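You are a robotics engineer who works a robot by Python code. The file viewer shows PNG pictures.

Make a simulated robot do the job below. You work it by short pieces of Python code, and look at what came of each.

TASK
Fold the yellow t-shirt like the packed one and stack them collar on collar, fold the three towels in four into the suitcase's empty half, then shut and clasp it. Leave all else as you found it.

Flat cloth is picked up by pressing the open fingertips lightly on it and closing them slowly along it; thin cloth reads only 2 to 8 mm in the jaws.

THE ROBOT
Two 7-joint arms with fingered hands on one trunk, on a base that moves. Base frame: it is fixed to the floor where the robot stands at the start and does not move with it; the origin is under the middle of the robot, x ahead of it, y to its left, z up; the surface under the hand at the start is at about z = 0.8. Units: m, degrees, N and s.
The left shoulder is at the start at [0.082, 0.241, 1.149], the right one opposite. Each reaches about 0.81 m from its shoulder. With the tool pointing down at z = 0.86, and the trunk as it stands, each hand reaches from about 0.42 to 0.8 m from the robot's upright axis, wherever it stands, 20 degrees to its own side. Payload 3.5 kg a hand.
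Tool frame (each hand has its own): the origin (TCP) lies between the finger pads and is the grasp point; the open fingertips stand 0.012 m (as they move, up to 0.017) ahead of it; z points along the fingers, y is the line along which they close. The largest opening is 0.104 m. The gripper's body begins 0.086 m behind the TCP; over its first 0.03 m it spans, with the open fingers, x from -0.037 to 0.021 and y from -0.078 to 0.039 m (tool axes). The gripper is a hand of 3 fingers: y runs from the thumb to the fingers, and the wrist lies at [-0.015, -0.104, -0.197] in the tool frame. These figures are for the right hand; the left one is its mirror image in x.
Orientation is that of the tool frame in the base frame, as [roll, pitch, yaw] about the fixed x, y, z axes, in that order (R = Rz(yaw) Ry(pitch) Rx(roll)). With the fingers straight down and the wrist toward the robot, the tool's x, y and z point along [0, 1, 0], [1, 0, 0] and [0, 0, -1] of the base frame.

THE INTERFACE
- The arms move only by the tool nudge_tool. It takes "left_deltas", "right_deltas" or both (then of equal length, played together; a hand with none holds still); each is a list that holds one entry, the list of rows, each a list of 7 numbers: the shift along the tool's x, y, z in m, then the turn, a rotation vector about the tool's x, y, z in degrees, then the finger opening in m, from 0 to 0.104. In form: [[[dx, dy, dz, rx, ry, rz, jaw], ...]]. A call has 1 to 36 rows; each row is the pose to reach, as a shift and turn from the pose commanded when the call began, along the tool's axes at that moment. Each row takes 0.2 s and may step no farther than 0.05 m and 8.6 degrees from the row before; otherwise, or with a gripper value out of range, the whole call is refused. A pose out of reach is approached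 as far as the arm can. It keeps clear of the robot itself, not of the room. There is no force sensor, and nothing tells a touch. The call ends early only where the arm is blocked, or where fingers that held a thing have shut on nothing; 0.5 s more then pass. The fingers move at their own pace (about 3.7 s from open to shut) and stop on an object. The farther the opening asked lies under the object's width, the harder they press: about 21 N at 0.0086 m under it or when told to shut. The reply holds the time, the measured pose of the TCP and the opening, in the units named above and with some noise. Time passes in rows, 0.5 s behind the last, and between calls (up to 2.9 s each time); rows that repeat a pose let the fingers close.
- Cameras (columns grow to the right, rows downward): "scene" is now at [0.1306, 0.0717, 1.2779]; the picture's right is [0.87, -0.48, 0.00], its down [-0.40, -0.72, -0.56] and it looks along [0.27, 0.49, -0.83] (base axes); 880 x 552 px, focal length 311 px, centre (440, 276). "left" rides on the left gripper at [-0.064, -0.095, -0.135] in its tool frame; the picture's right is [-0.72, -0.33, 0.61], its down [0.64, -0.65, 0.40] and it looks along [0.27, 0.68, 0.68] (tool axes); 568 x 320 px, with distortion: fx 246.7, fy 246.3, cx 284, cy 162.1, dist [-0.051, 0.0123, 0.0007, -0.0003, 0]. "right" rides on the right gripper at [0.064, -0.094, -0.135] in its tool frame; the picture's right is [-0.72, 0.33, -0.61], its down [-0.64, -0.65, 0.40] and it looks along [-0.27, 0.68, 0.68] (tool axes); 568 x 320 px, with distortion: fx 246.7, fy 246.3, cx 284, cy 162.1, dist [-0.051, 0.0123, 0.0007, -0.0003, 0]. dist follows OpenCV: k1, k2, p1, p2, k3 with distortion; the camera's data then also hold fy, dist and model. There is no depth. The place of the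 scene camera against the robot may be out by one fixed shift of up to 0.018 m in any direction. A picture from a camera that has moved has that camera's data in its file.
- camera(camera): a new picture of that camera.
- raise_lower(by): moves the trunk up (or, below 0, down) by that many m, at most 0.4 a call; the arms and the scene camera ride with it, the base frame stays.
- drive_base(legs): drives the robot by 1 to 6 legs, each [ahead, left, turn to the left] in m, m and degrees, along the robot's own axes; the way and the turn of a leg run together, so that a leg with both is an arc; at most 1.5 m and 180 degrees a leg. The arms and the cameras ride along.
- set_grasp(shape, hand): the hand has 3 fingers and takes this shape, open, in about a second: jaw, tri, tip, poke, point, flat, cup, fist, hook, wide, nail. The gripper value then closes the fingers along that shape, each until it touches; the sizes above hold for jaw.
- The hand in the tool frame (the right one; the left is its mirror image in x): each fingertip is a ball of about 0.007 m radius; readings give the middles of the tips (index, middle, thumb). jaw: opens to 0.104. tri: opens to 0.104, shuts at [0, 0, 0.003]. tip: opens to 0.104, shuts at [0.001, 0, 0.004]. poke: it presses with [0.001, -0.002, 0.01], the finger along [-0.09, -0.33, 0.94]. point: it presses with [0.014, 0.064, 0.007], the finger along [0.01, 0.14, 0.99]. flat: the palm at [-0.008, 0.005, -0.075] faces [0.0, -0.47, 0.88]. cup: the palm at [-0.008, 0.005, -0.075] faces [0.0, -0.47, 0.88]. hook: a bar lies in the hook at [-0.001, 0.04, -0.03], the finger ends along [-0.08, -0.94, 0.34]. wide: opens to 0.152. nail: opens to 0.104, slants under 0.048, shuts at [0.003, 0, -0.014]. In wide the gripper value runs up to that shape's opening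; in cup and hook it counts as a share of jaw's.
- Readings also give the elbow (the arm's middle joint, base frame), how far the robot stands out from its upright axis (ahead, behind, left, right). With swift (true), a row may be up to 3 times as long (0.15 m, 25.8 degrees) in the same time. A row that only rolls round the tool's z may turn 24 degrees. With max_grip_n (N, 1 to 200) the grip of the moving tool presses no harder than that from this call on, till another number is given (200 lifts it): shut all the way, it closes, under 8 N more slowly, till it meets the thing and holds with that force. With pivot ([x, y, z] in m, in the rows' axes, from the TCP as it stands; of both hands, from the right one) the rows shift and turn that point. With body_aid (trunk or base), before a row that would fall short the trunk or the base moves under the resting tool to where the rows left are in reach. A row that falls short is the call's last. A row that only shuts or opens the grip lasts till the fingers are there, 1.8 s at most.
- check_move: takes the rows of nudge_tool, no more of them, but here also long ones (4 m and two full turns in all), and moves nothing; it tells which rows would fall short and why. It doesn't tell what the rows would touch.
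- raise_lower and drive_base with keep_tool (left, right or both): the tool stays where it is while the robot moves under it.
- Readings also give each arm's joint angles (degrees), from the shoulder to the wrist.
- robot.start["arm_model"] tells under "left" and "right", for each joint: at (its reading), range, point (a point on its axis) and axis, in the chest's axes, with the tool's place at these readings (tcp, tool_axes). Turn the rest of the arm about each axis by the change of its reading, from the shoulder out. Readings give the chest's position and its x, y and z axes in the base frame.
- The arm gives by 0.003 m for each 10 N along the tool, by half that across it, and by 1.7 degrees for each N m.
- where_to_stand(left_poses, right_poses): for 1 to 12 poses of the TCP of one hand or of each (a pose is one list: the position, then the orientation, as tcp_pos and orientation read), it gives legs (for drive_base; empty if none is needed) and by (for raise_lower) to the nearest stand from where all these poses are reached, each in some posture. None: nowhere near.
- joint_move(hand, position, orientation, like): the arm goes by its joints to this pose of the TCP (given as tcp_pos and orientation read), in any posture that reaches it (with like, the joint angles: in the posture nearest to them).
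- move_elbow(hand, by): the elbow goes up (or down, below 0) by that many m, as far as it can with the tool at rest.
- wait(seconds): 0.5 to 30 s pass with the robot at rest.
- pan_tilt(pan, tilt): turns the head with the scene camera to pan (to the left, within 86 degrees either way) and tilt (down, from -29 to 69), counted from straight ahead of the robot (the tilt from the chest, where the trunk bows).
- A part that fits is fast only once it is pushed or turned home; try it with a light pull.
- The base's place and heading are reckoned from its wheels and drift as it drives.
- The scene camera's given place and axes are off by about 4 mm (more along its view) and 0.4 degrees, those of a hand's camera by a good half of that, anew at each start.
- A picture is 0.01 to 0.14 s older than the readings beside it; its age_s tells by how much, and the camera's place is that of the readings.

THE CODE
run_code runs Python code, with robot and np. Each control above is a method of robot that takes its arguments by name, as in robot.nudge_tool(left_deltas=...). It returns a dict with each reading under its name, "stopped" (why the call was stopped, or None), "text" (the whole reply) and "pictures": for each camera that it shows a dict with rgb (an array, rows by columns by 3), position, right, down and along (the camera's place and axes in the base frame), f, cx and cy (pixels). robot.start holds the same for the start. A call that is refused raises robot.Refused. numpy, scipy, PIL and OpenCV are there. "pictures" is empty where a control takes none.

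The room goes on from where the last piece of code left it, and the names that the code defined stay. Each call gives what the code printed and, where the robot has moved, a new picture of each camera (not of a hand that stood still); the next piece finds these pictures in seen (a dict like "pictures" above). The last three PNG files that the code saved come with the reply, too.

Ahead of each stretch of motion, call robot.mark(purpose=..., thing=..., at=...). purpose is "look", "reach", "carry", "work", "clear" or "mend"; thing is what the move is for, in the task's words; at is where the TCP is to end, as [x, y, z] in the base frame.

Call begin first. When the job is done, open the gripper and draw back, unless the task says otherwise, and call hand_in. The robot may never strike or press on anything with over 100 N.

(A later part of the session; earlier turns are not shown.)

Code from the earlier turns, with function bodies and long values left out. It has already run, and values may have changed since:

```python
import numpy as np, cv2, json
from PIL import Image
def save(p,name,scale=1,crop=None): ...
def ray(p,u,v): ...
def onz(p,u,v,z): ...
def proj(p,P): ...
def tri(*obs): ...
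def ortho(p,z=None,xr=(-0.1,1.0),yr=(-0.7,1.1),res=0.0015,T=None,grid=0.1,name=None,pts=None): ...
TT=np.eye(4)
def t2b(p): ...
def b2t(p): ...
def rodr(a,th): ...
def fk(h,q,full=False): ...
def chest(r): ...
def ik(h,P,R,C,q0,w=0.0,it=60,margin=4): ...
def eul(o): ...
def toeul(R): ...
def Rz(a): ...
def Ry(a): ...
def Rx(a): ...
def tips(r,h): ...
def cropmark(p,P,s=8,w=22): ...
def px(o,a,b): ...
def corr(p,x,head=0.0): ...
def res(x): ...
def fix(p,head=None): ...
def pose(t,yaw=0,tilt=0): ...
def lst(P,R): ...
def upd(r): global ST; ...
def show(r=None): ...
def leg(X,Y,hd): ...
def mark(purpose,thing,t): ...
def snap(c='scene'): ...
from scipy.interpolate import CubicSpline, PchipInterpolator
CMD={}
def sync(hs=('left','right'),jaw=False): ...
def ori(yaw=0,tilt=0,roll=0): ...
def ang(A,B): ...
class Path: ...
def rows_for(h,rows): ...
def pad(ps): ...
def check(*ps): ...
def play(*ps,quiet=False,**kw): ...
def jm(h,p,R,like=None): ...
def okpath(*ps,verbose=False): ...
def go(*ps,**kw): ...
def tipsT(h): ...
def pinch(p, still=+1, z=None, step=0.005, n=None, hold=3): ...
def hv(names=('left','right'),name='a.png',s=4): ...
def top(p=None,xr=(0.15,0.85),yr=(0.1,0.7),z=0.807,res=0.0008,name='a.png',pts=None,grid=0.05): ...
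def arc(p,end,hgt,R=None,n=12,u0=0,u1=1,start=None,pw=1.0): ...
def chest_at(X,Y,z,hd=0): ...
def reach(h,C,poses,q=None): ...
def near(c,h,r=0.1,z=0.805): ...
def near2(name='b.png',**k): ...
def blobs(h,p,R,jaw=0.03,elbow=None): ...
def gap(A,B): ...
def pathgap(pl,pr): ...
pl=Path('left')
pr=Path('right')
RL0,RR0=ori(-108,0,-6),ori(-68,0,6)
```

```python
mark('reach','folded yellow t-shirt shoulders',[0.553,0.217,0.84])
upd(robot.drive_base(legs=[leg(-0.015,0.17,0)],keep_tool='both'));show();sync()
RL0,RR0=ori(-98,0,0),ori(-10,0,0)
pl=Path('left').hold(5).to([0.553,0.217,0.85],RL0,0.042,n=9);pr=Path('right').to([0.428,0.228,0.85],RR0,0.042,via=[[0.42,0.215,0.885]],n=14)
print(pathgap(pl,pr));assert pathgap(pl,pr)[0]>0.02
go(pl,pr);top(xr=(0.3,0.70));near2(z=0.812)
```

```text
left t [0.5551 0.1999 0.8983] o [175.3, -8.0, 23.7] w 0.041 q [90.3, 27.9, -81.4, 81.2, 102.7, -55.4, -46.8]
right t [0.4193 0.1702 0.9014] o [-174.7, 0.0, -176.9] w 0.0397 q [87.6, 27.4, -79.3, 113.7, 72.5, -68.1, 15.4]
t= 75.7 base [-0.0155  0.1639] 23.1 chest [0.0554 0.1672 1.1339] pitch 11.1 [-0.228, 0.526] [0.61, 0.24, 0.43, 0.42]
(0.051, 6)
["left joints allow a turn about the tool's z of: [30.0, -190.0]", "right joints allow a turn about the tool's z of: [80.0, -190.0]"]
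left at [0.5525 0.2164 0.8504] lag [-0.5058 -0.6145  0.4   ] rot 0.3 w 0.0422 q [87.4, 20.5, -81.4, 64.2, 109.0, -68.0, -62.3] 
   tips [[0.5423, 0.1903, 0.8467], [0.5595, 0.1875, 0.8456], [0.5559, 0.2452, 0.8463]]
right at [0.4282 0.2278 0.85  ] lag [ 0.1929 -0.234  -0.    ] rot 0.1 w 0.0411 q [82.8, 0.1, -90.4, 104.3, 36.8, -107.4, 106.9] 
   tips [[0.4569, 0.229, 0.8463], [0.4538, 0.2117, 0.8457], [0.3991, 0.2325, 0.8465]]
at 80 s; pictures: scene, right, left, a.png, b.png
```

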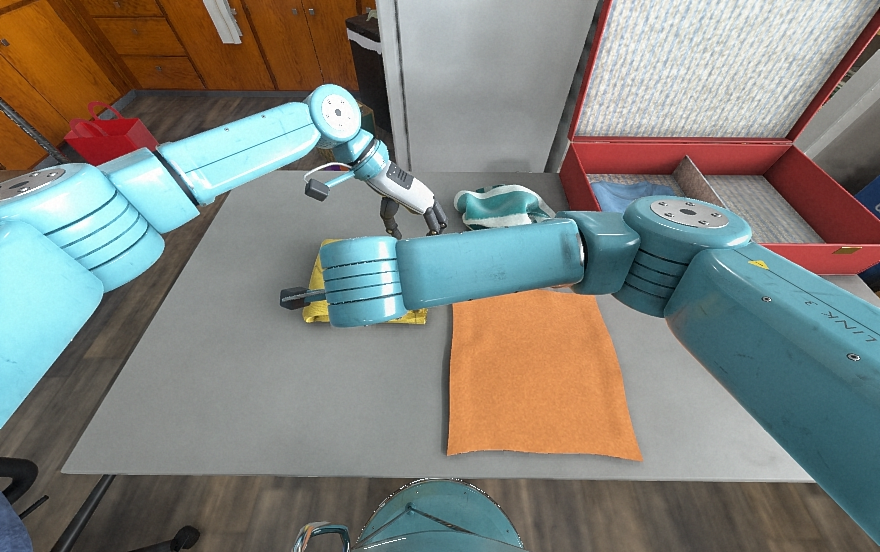

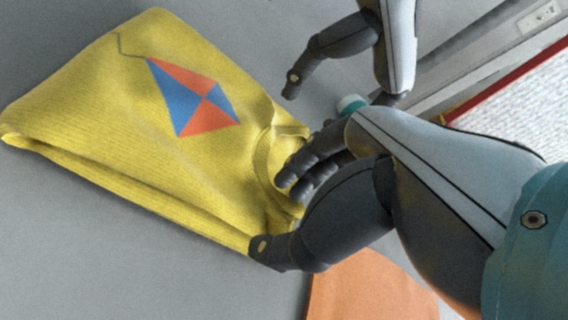

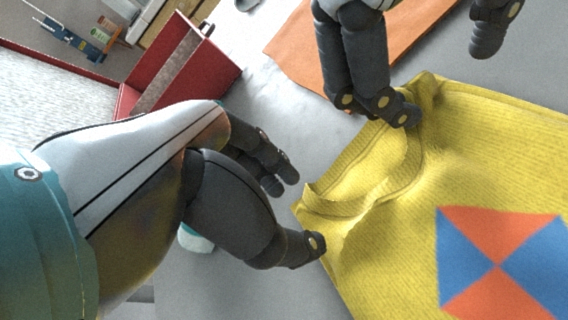

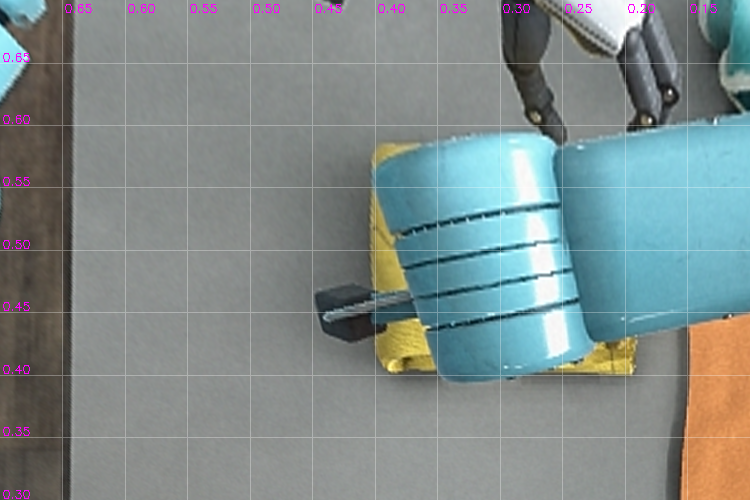

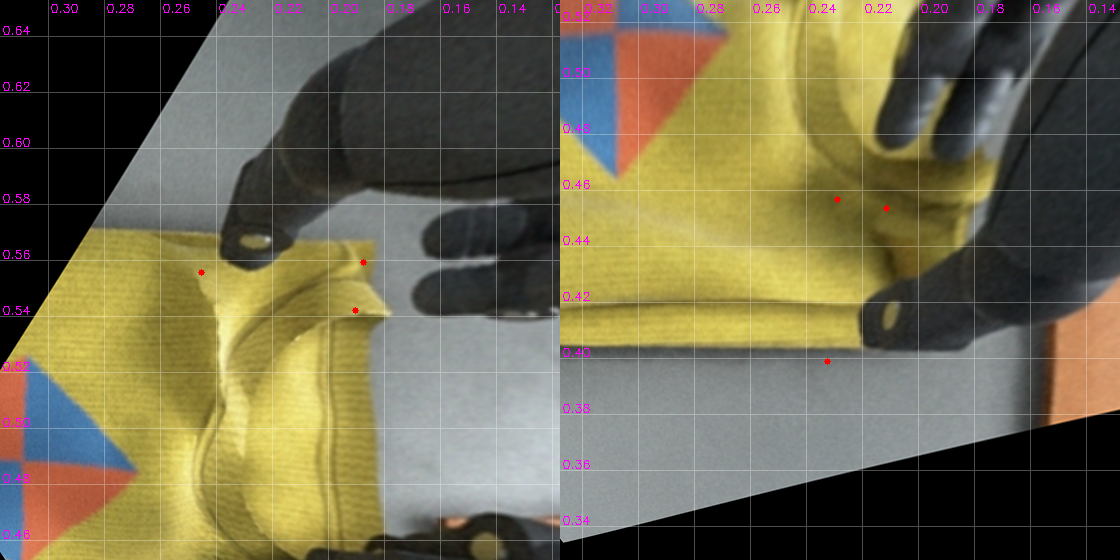

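```python
sync()
pl=Path('left').to([0.550,0.218,0.8125],n=5).hold(1);pr=Path('right').to([0.431,0.226,0.8125],n=5).hold(1)
def pinch(p,still=+1,z=None,n=None,hold=3,jend=0.008):
    p0,R,j0=p.last;n=n or int(np.ceil(j0/0.005));yv=b2t(R[:,1]).copy();yv[2]=0;yv/=np.linalg.norm(yv)
    js=list(np.linspace(j0,0.012,n-1)[1:])+[0.0,0.0]
    eff=[max(e,jend) for e in list(np.linspace(j0,0.012,n-1)[1:])+[0.008,0.005]]
    for j,e in zip(js,eff):
        q=p0+still*yv*(j0-e)/2
        if z is not None: q[2]=z
        p.add(q,R,j)
    return p.hold(hold)
pinch(pl,-1,n=8,jend=0.014);pinch(pr,1,n=8,jend=0.014);print(pathgap(pl,pr))
go(pl,pr);hv()
```

```text
(0.043, 11)
["left joints allow a turn about the tool's z of: [30.0, -190.0]", "right joints allow a turn about the tool's z of: [80.0, -190.0]"]
left at [0.5521 0.229  0.8178] lag [ 0.0708 -2.9025  5.3   ] rot 0.4 w 0.0106 q [83.3, 21.2, -80.5, 62.2, 108.0, -66.8, -66.6] 
   tips [[0.5445, 0.2152, 0.8146], [0.5612, 0.2151, 0.8145], [0.5508, 0.2358, 0.8164]]
right at [0.4444 0.2248 0.8178] lag [-0.3686  1.2158  5.3   ] rot 0.6 w 0.0131 q [80.1, 1.3, -92.8, 100.1, 32.8, -101.7, 105.2] 
   tips [[0.457, 0.2276, 0.815], [0.4554, 0.2108, 0.8149], [0.4389, 0.2257, 0.8175]]
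at 84 s; pictures: scene, right, left, a.png
```

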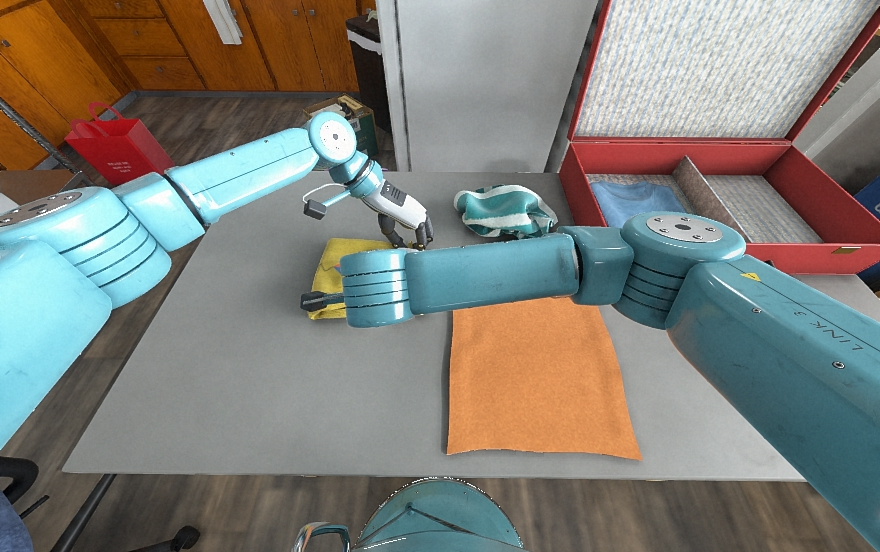

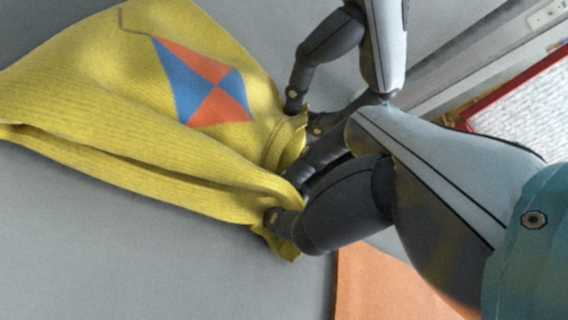

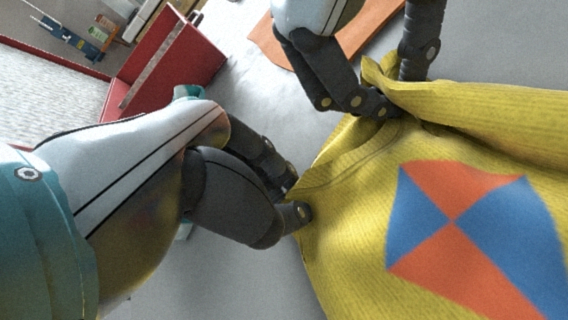

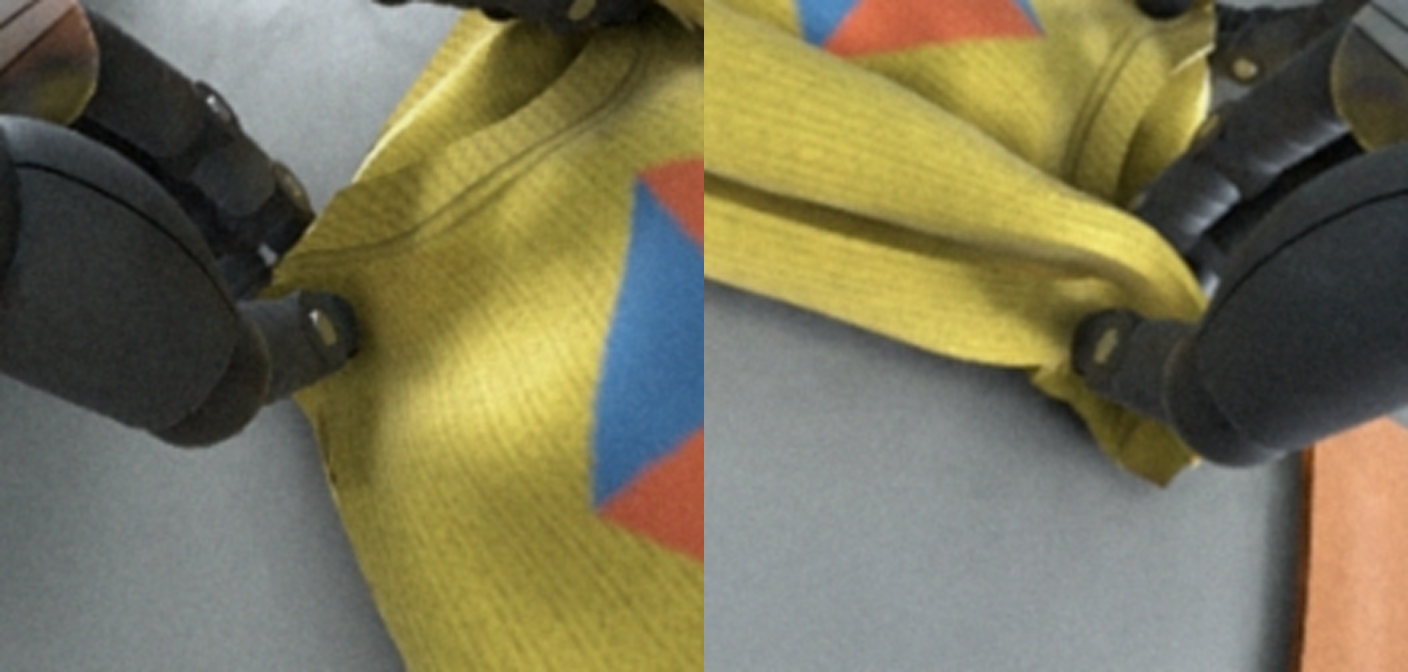

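```python
L0,R0=CMD['left'][0].copy(),CMD['right'][0].copy();MID=(L0+R0)/2;HALF=(L0-R0)/2;HALF[2]=0
print(MID,HALF,np.degrees(np.arctan2(HALF[1],HALF[0])))
def pair(pl,pr,mid,a,tilt,n,via=(),half=None,rr=0):
    # mid: centre between the hands; a: turn of the pair from the pick
    m0=(pl.last[0]+pr.last[0])/2;a0,t0,r0=pl.st if hasattr(pl,'st') else PST
    pts=np.array([m0]+list(via)+[mid],float);d=np.r_[0,np.cumsum(np.linalg.norm(np.diff(pts,axis=0),axis=1)+1e-9)];f=PchipInterpolator(d/d[-1],pts)
    for i in range(1,n+1):
        u=i/n;u=min(1,0.5*u+0.5*(0.5-0.5*np.cos(np.pi*u)));aa=a0+(a-a0)*u;tt=t0+(tilt-t0)*u;ro=r0+(rr-r0)*u;hh=Rz(aa)@HALF
        pl.add(f(u)+hh,ori(-98+aa*83/90,tt,0));pr.add(f(u)-hh,ori(-10+aa*58/90,tt,ro))
    pl.st=(a,tilt,rr)
PST=(0,0,0)
mark('carry','folded yellow t-shirt',[0.70,-0.245,0.85])
pl=Path('left');pr=Path('right');pair(pl,pr,[0.50,0.225,0.915],25,10,8);print(pathgap(pl,pr))
go(pl,pr);PST=pl.st;P=snap();save(P,'a.png',4,(270,170,520,360))
```

```text
[0.4984 0.2277 0.8125] [0.0536 0.0042 0.    ] 4.430266015493182
(0.044, 0)
["left joints allow a turn about the tool's z of: [100.0, -200.0]", "right joints allow a turn about the tool's z of: [80.0, -250.0]"]
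left at [0.5474 0.2523 0.9152] lag [0.5244 0.8505 0.2   ] rot 0.2 w 0.0051 q [87.9, 39.6, -77.8, 89.2, 104.6, -52.4, -34.6] 
   tips [[0.5407, 0.2406, 0.9135], [0.5607, 0.2437, 0.9129], [0.5448, 0.2574, 0.9125]]
right at [0.4532 0.1988 0.9153] lag [0.0831 0.2419 0.3   ] rot 0.4 w 0.0077 q [91.7, 11.4, -89.6, 118.4, 34.7, -99.9, 94.9] 
   tips [[0.4659, 0.2051, 0.9132], [0.467, 0.1892, 0.913], [0.4482, 0.2005, 0.9133]]
at 87 s; pictures: scene, right, left, a.png
```

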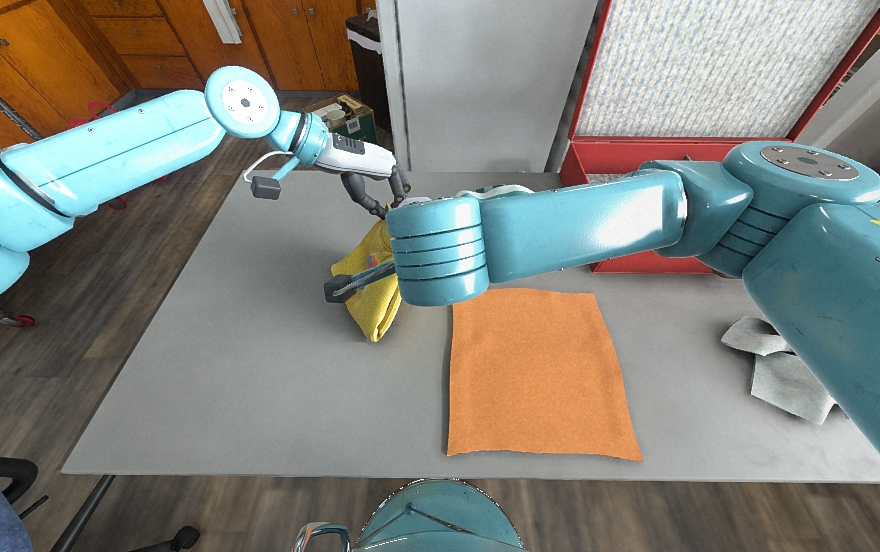

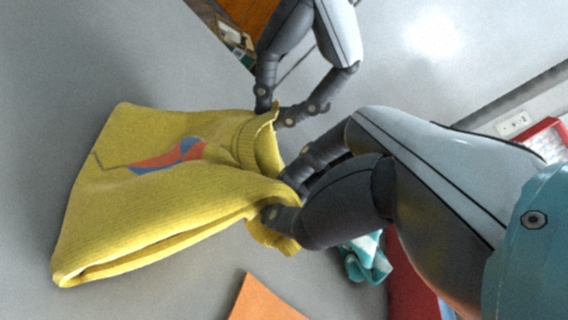

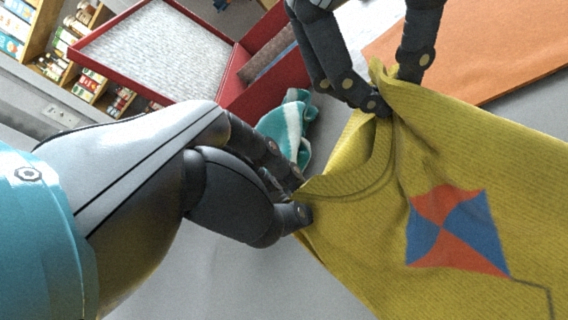

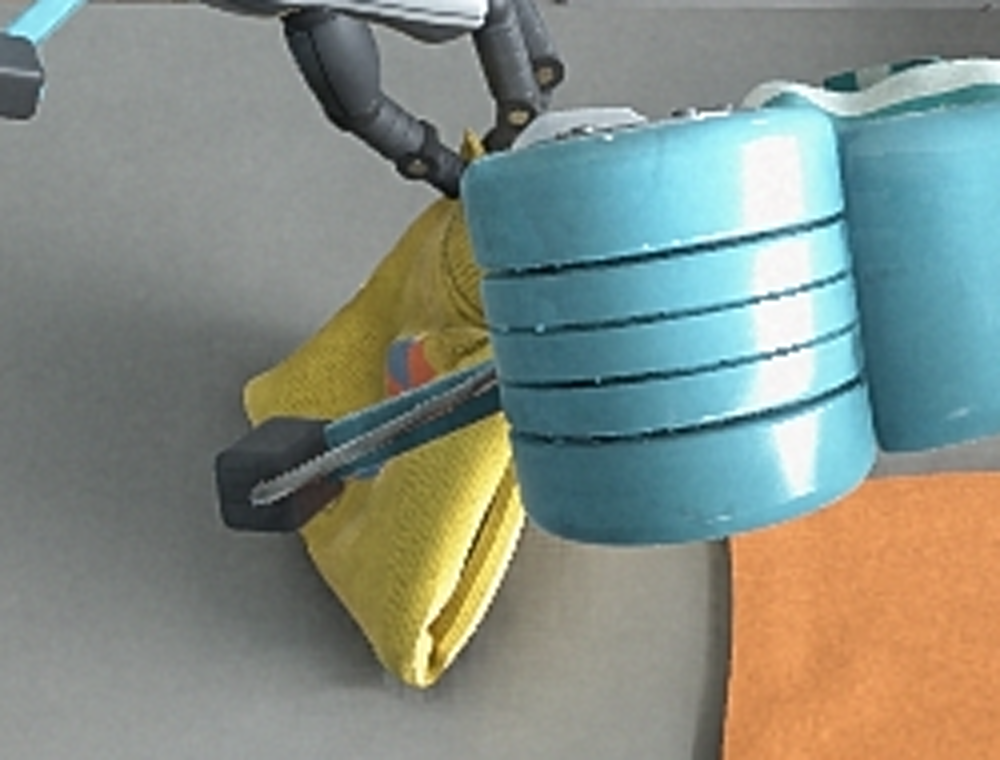

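```python
pl=Path('left');pr=Path('right');pair(pl,pr,[0.55,0.14,1.095],86,28,13,via=[[0.515,0.21,1.01]]);print(pathgap(pl,pr))
go(pl,pr);PST=pl.st;P=snap()
```

```text
(0.053, 0)
["left joints allow a turn about the tool's z of: [210.0, -110.0]", "right joints allow a turn about the tool's z of: [150.0, -180.0]"]
left at [0.5502 0.1949 1.0945] lag [ 0.5716  1.0953 -0.5   ] rot 0.6 w 0.0037 q [106.8, 31.1, -78.2, 118.4, 40.3, -77.5, 72.0] 
   tips [[0.556, 0.1852, 1.0942], [0.5644, 0.2029, 1.0965], [0.5458, 0.1987, 1.0905]]
right at [0.5509 0.0866 1.0949] lag [ 0.5411  0.3644 -0.1   ] rot 0.2 w 0.0067 q [102.7, 49.7, -74.4, 112.9, 72.8, -44.0, 26.7] 
   tips [[0.5548, 0.1016, 1.098], [0.5677, 0.0879, 1.0966], [0.5458, 0.0868, 1.0915]]
at 91 s; pictures: scene, right, left
```

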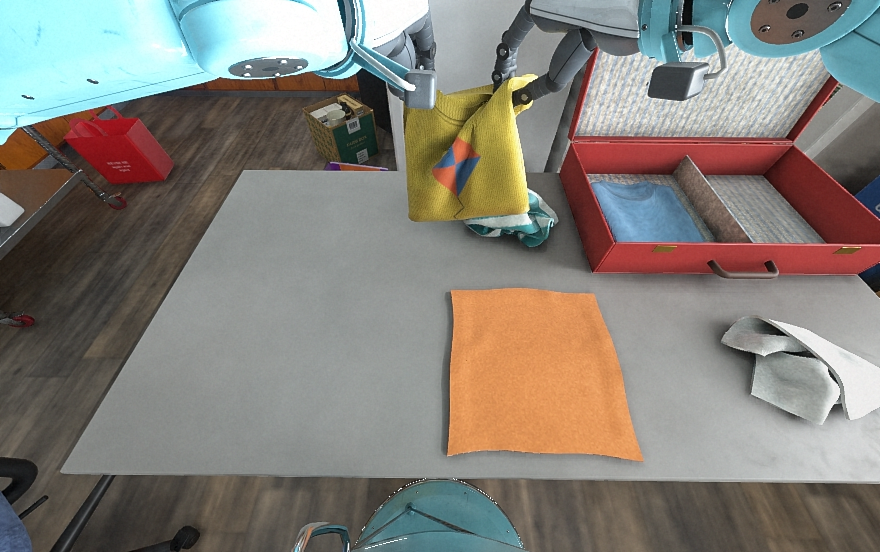

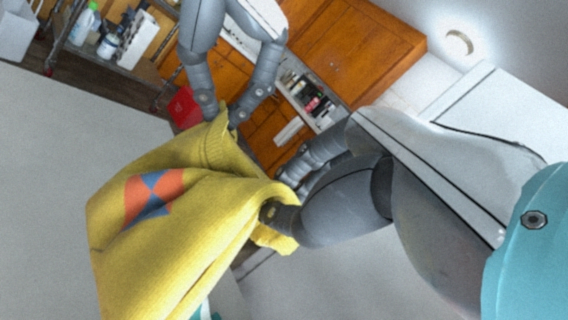

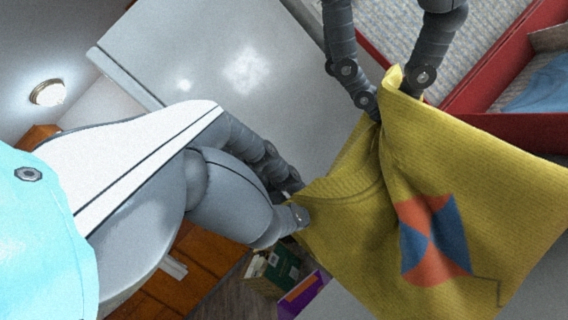

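```python
P5=P;HL=seen['left'];HR=seen['right']
for nm,o in [('bl',[(P,411,221),(HR,86,204)]),('string',[(P,455,219),(HR,89,252),(HL,499,311)])]:
    X,e=tri(*o);print(nm,b2t(X),e)
print('br',b2t(onz(P,529,212,0.915)))
for nm,uv,z in [('front bottom L',(593,272.5),0.802),('front bottom R',(857,274.5),0.802),('rim FL',(613.5,243.5),0.884),('rim BL',(570.5,141),0.884),('rim BR',(792,142),0.884),('div back',(686,156),0.875),('div front',(752,241),0.875),('floor BL',(587,174),0.808),('floor BR',(762,175),0.808),('table FL',(61.5,472.5),0.802),('table BL',(242.5,169.5),0.802),('table F',(870,482.5),0.802)]:
    print(nm,b2t(onz(P,*uv,z)))
ortho(P,z=0.828,xr=(0.48,0.85),yr=(-0.45,-0.05),res=0.0005,T=TT,grid=0.02,name='a.png');
```

```text
bl [0.5127 0.2144 0.9283] [0.0004326599996978073, 0.0004326599996978728]
string [0.4997 0.1483 0.9465] [0.0010423459928623972, 0.0017979042610182785, 0.001014317409176469]
br [0.547  0.0264 0.915 ]
front bottom L [ 0.5088 -0.1118  0.802 ]
front bottom R [ 0.5068 -0.5953  0.802 ]
rim FL [ 0.5076 -0.1117  0.884 ]
rim BL [ 0.8018 -0.1118  0.884 ]
rim BR [ 0.801  -0.5911  0.884 ]
div back [ 0.762 -0.35   0.875]
div front [ 0.5223 -0.3521  0.875 ]
floor BL [ 0.7904 -0.1739  0.808 ]
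floor BR [ 0.7891 -0.5834  0.808 ]
table FL [0.1934 0.6459 0.802 ]
table BL [0.811 0.647 0.802]
table F [ 0.1876 -0.3664  0.802 ]
at 91 s; pictures: a.png
```

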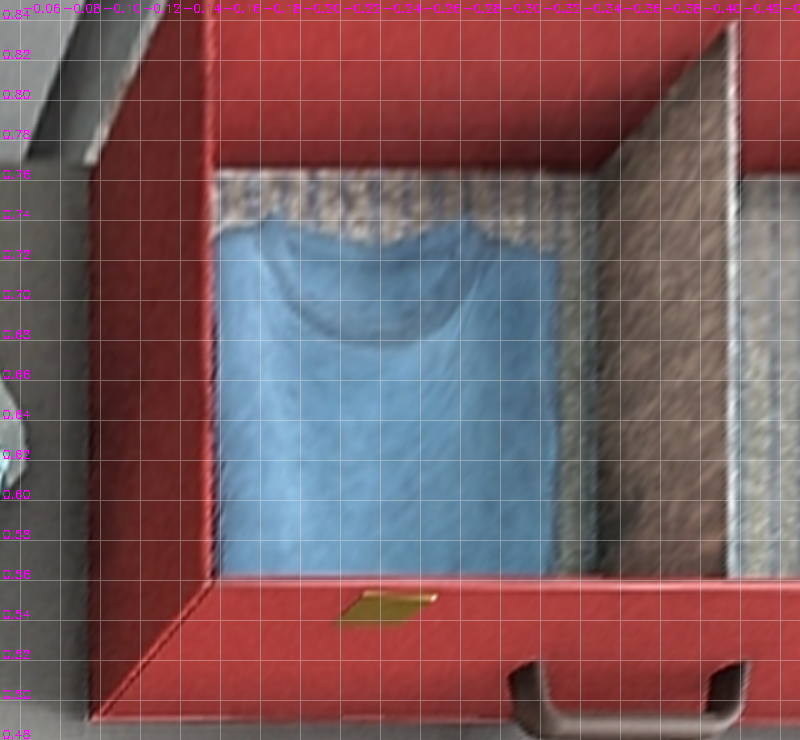

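```python
C=chest_at(-0.005,-0.203,1.134)
reach('left',C,[([0.70,-0.173,0.848],ori(-98+86*83/90,8))]);reach('right',C,[([0.70,-0.281,0.848],ori(-10+86*58/90,10,-8))]);
upd(robot.drive_base(legs=[leg(-0.005,-0.203,0)]));show();sync()
P=snap();print([b2t(onz(P,*proj(P,t2b(q)),q[2])) for q in [[0.508,-0.112,0.884]]])
ortho(P,z=0.884,xr=(0.45,0.85),yr=(-0.65,-0.05),res=0.0007,T=TT,grid=0.05,name='a.png');
```

```text
left [ 0.7   -0.173  0.848] [ 82.  11. -75.  61.  43. -52.  37.] err 0.000 elbow [0.37 0.07 1.04]
right [ 0.7   -0.281  0.848] [ 80.  20. -70.  62.  65. -43.  -8.] err 0.000 elbow [ 0.36 -0.52  1.03]
left t [ 0.5592 -0.1748  1.0946] o [152.0, 0.1, 94.4] w 0.0037 q [106.8, 31.1, -78.1, 118.4, 40.4, -77.3, 71.9]
right t [ 0.5592 -0.2831  1.0945] o [152.0, -0.1, 158.1] w 0.0067 q [102.7, 49.6, -74.4, 113.0, 72.7, -44.1, 26.9]
t= 96.6 base [-0.0036 -0.201 ] 22.6 chest [ 0.0645 -0.199   1.1339] pitch 11.1 [-0.228, 0.526] [0.6, 0.24, 0.44, 0.52]
[array([ 0.508, -0.112,  0.884])]
at 97 s; pictures: scene, right, left, a.png
```

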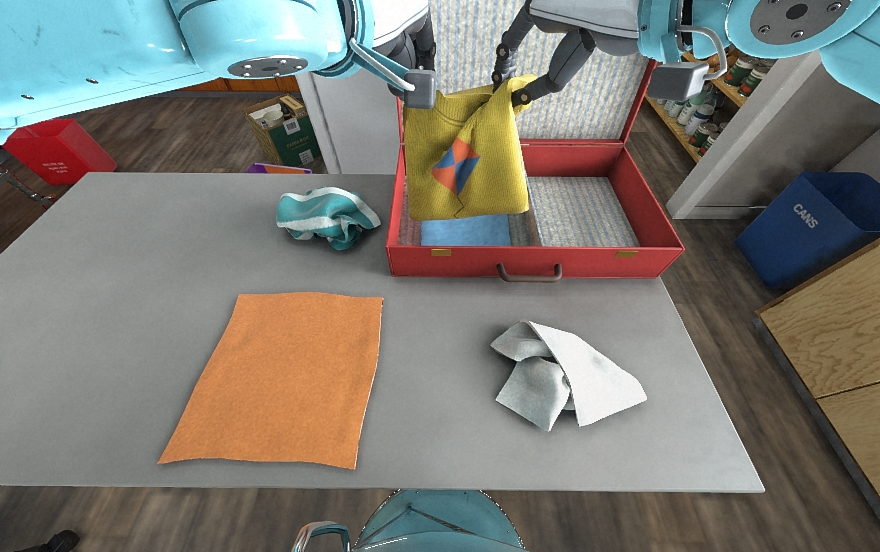

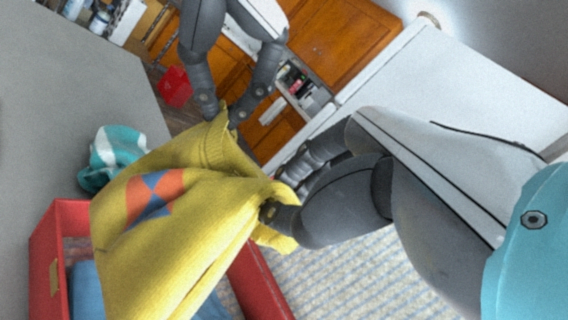

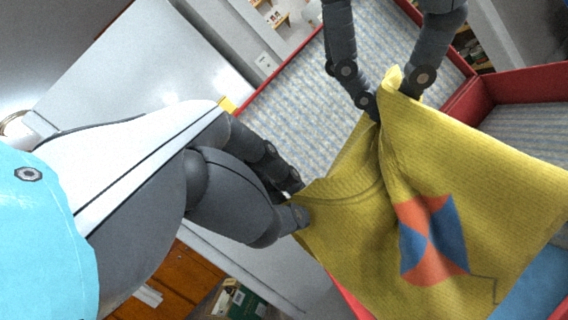

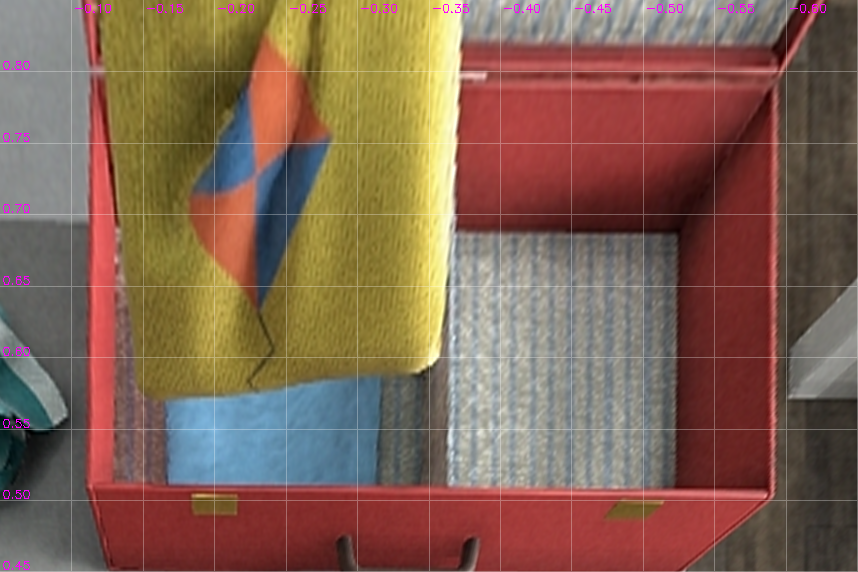

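```python
pl=Path('left');pr=Path('right')
pair(pl,pr,[0.588,-0.228,0.995],87,24,5,via=[[0.586,-0.228,1.06]])
pair(pl,pr,[0.703,-0.234,0.848],87,8,11,via=[[0.63,-0.23,0.96],[0.677,-0.233,0.90]],rr=-8);print(pathgap(pl,pr))
go(pl,pr);PST=pl.st
P=snap();save(P,'a.png',4,(370,100,600,290))
```

```text
(0.045, 15)
["left joints allow a turn about the tool's z of: [20.0, -60.0]", "right joints allow a turn about the tool's z of: [0.0, -30.0]"]
left at [ 0.7011 -0.1809  0.8526] lag [-0.5104 -0.6524  4.6   ] rot 0.4 w 0.0042 q [89.8, 10.6, -89.6, 59.3, 51.0, -46.5, 45.6] 
   tips [[0.71, -0.1866, 0.8501], [0.7149, -0.1736, 0.8502], [0.6958, -0.1767, 0.8507]]
right at [ 0.7035 -0.2876  0.8508] lag [-0.8581  0.2039  2.8   ] rot 0.4 w 0.0059 q [88.3, 20.2, -85.6, 58.0, 79.4, -37.8, -10.8] 
   tips [[0.7087, -0.2763, 0.8474], [0.7193, -0.2872, 0.8501], [0.697, -0.2903, 0.8472]]
at 104 s; pictures: scene, right, left, a.png
```

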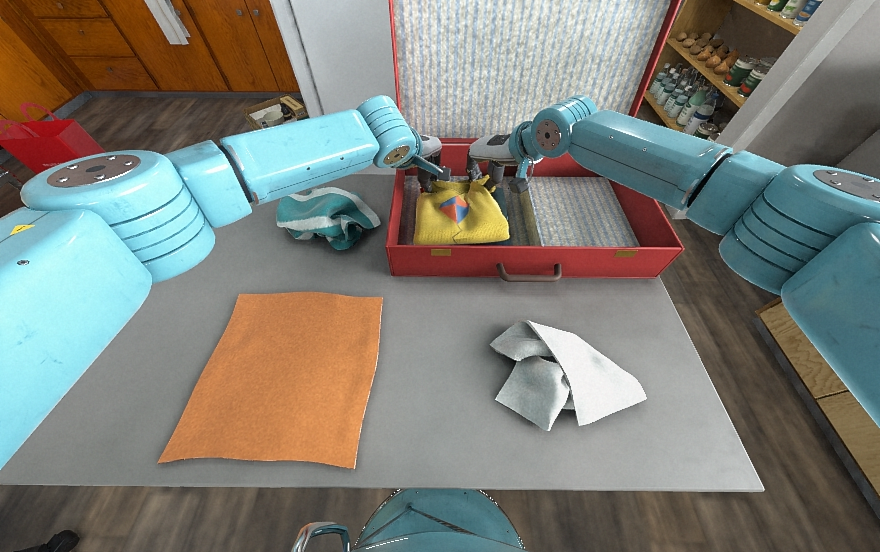

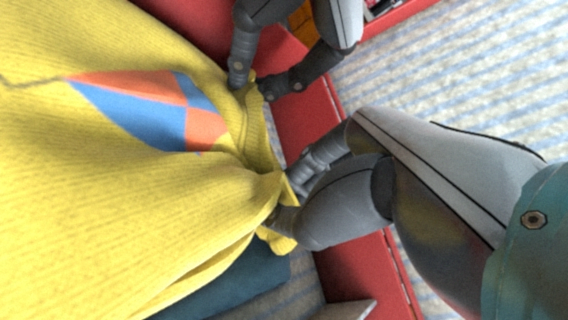

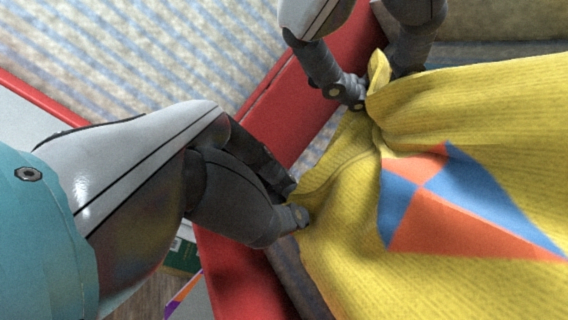

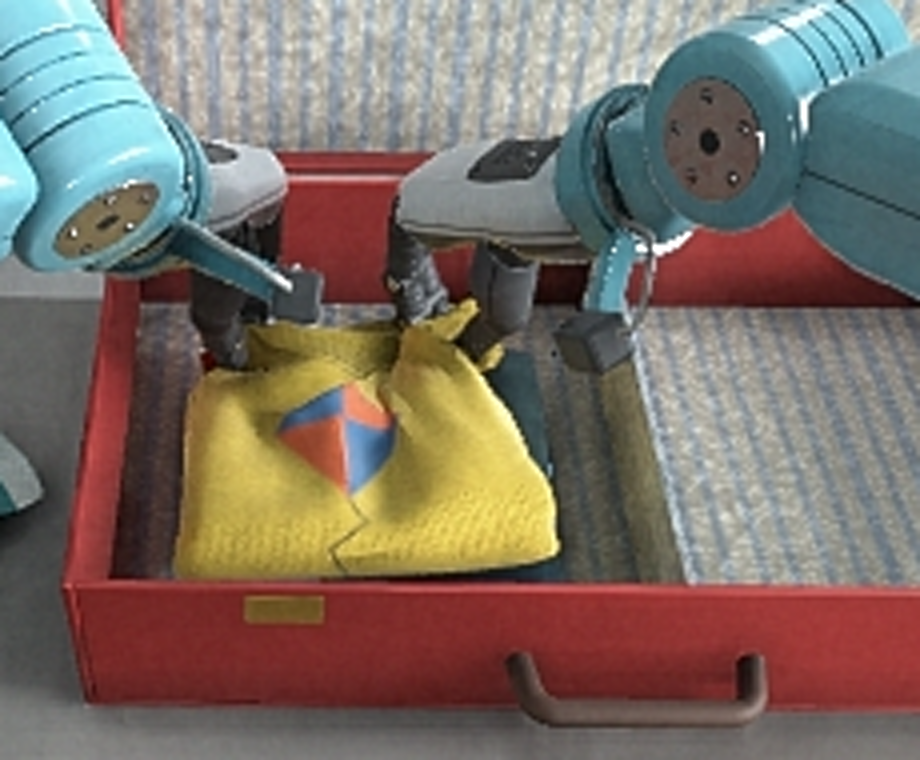

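```python
show()
print('packed corner',b2t(onz(P,502.5,188,0.82)))
for uv in [(414.5,243),(509.5,238),(416.5,198),(456,242.5)]: print(uv,b2t(onz(P,*uv,0.835)),b2t(onz(P,*uv,0.85)))
HL=snap('left');HR=snap('right')
for nm,o in [('kite bottom',[(P,457.7,223.5),(HR,67,77),(HL,567,259)]),('kite left',[(P,439.5,207),(HR,174,70),(HL,388,250)]),('packed corner',[(P,502.5,188),(HR,290,278)])]:
    X,e=tri(*o);print(nm,b2t(X),e)
a=ortho(HL,z=0.84,xr=(0.52,0.80),yr=(-0.37,-0.10),res=0.0005,T=TT,grid=0.02,pts=tipsT('left'))
b=ortho(HR,z=0.84,xr=(0.52,0.80),yr=(-0.37,-0.10),res=0.0005,T=TT,grid=0.02,pts=tipsT('right'))
Image.fromarray(np.hstack([a,b])).save('b.png')
```

```text
left t [ 0.7011 -0.1809  0.8526] o [171.9, 0.3, 95.1] w 0.0042 q [89.8, 10.6, -89.6, 59.3, 51.0, -46.5, 45.6]
right t [ 0.7035 -0.2876  0.8508] o [171.7, 8.2, 158.2] w 0.0059 q [88.3, 20.2, -85.6, 58.0, 79.4, -37.8, -10.8]
t= 103.5 base [-0.0037 -0.2014] 22.6 chest [ 0.0631 -0.1991  1.1336] pitch 11.0 [-0.228, 0.526] [0.76, 0.24, 0.33, 0.38]
packed corner [ 0.7319 -0.3374  0.82  ]
(414.5, 243) [ 0.5588 -0.1527  0.835 ] [ 0.5456 -0.1543  0.85  ]
(509.5, 238) [ 0.5707 -0.3288  0.835 ] [ 0.5571 -0.3242  0.85  ]
(416.5, 198) [ 0.682  -0.1513  0.835 ] [ 0.6645 -0.153   0.85  ]
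(456, 242.5) [ 0.5598 -0.2289  0.835 ] [ 0.5466 -0.2279  0.85  ]
kite bottom [ 0.5841 -0.2324  0.862 ] [0.0019558781447218585, 0.0022341023755749704, 0.0016476228628218058]
kite left [ 0.6339 -0.2001  0.8552] [0.0016392975947254868, 0.003512713684243938, 0.0029294914724073556]
packed corner [ 0.7504 -0.3416  0.807 ] [0.0014611127291371724, 0.001461112729137213]
at 107 s; pictures: b.png
```

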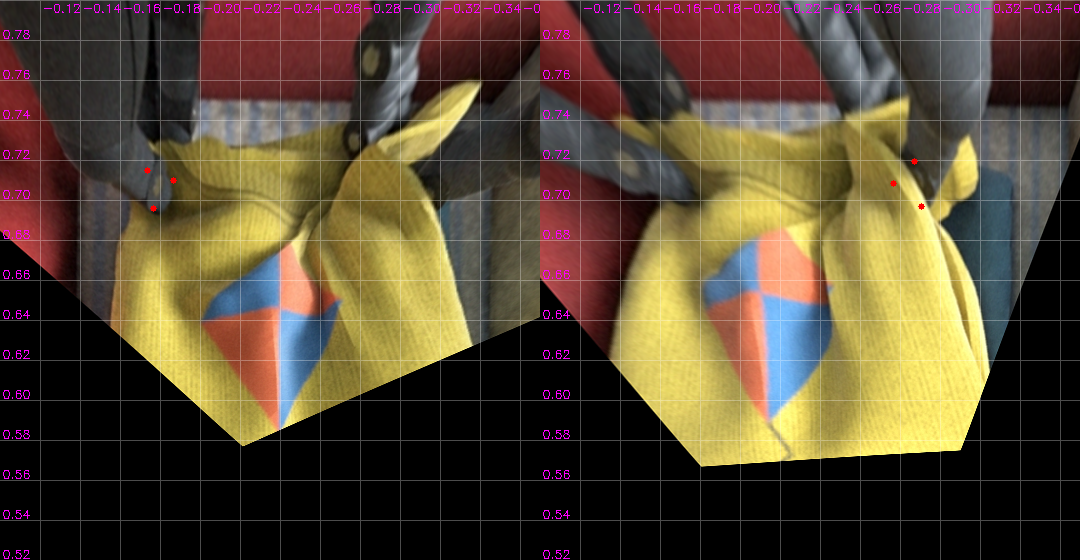

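```python
sync()
def unpinch(p,still,jaw=0.04,n=6,dz=0):
    p0,R,j0=p.last;yv=b2t(R[:,1]).copy();yv[2]=0;yv/=np.linalg.norm(yv)
    for i,j in enumerate(np.linspace(0.014,jaw,n)):
        p.add(p0-still*yv*(j-0.008)/2+[0,0,dz*(i+1)/n],R,j)
    return p
pl=Path('left').to([0.703,-0.186,0.838],ori(-12,4,0),n=4);pr=Path('right').to([0.708,-0.294,0.838],ori(62,2,-16),n=4)
unpinch(pl,-1,0.044);unpinch(pr,1,0.038);pl.hold(1);pr.hold(1)
pl.to([0.66,-0.15,0.96],ori(-12,10,0),via=[[0.72,-0.188,0.875]],n=6);pr.to([0.65,-0.35,0.96],ori(45,8,-8),via=[[0.70,-0.308,0.875]],n=6)
print(pathgap(pl,pr))
mark('clear','folded yellow t-shirt',[0.66,-0.15,0.96])
go(pl,pr);P=snap();save(P,'a.png',4,(370,100,600,290))
ortho(P,z=0.835,xr=(0.48,0.82),yr=(-0.42,-0.08),res=0.0005,T=TT,grid=0.02,name='b.png');
```

```text
(0.04, 3)
["left joints allow a turn about the tool's z of: [80.0, -90.0]", "right joints allow a turn about the tool's z of: [150.0, -60.0]"]
left at [ 0.6603 -0.1505  0.9556] lag [ 0.2849 -0.523  -4.4   ] rot 0.6 w 0.043 q [99.2, 22.0, -86.5, 84.4, 48.9, -65.0, 59.2] 
   tips [[0.6881, -0.1626, 0.9566], [0.6917, -0.1461, 0.9566], [0.6323, -0.1442, 0.9473]]
right at [ 0.6519 -0.3501  0.9577] lag [ 1.8965 -0.1366 -2.3   ] rot 0.5 w 0.0381 q [99.4, 39.0, -85.5, 84.0, 80.8, -48.4, 0.0] 
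   tips [[0.6665, -0.3282, 0.9562], [0.6793, -0.3399, 0.9591], [0.6331, -0.3685, 0.9512]]
at 112 s; pictures: scene, right, left, a.png, b.png
```

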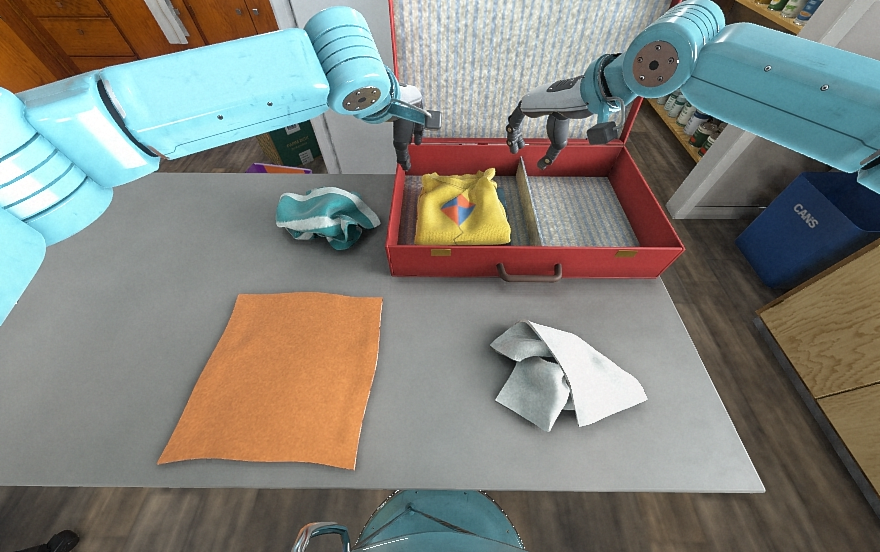

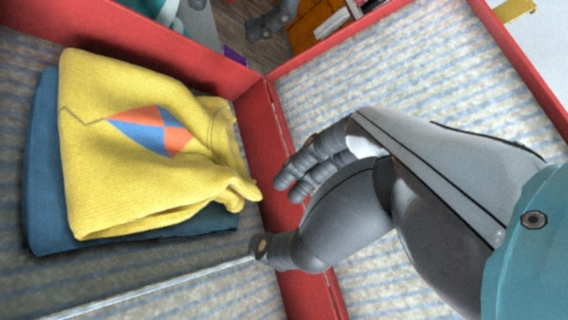

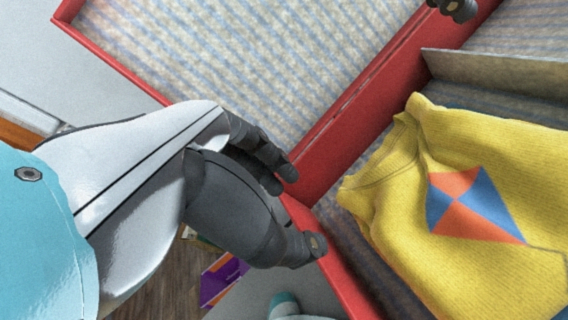

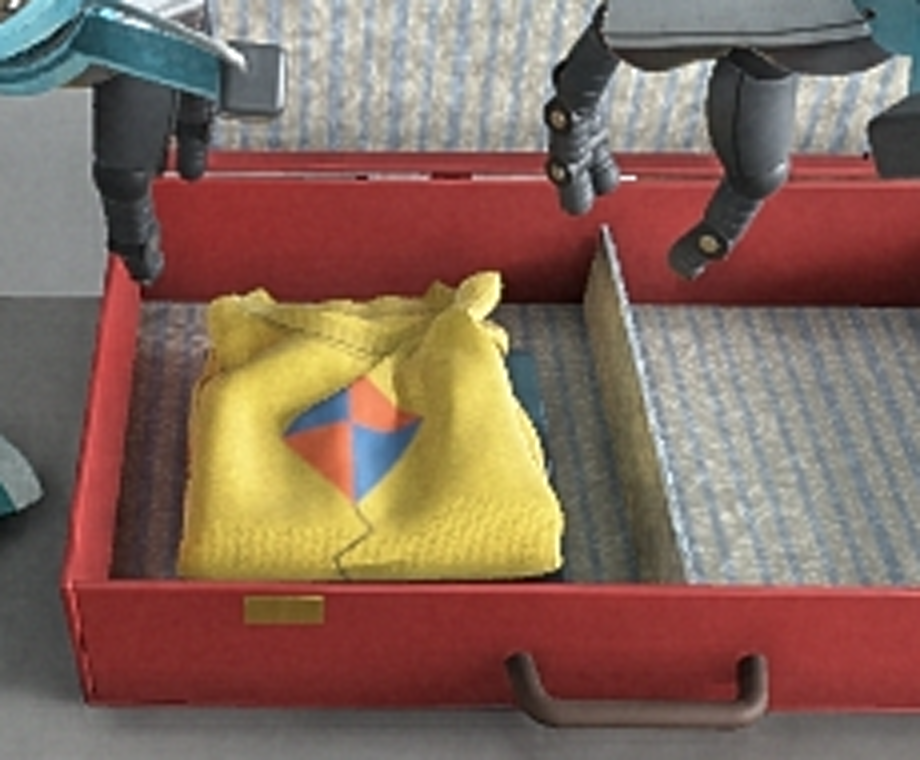

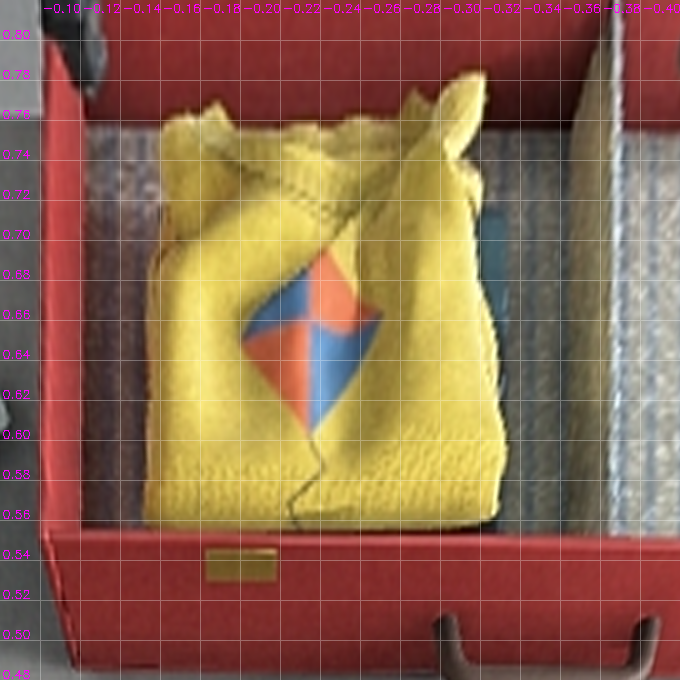

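```python
HL=snap('left');HR=snap('right')
save(HR,'a.png',4.5,(10,30,290,280));save(HL,'b.png',4.5,(320,70,568,310))
for nm,o in [('kite bottom',[(P,458.7,226),(HR,106,119),(HL,527,244)]),('kite left',[(P,440.7,208),(HR,156,104.5),(HL,429,234)]),('kite top',[(P,460,193.5),(HR,193,136),(HL,428,172)]),('kite right',[(P,475,204),(HR,170,158),(HL,477,166)]),('shoulder tip',[(P,494.5,168.5),(HR,262,198),(HL,415,92)]),('packed far R',[(P,503.5,187.5),(HR,238,229)]),('L collar tip',[(P,434.5,172),(HL,343,176)]),('near R',[(P,509,242),(HR,77,240)]),('near L',[(P,415.5,243),(HR,62,50)])]:
    X,e=tri(*o);print(nm,b2t(X),np.round(e,4))
print('packed near',b2t(onz(HR,33,255,0.815)),b2t(onz(HR,47,66,0.815)))
```

```text
kite bottom [ 0.5816 -0.2349  0.8582] [0.0022 0.0027 0.0023]
kite left [ 0.6317 -0.2021  0.8533] [0.001  0.0019 0.002 ]
kite top [ 0.662  -0.2414  0.8647] [0.003  0.0015 0.0026]
kite right [ 0.6359 -0.2677  0.8605] [0.0014 0.0001 0.0013]
shoulder tip [ 0.7418 -0.3157  0.8642] [0.002  0.0027 0.0016]
packed far R [ 0.7404 -0.3413  0.8142] [0. 0.]
L collar tip [ 0.7506 -0.1903  0.8477] [0.0021 0.0021]
near R [ 0.5676 -0.3282  0.8279] [0.0003 0.0003]
near L [ 0.5572 -0.1543  0.8387] [0.0013 0.0013]
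packed near [ 0.5446 -0.3318  0.815 ] [ 0.5513 -0.1563  0.815 ]
at 112 s; pictures: a.png, b.png
```

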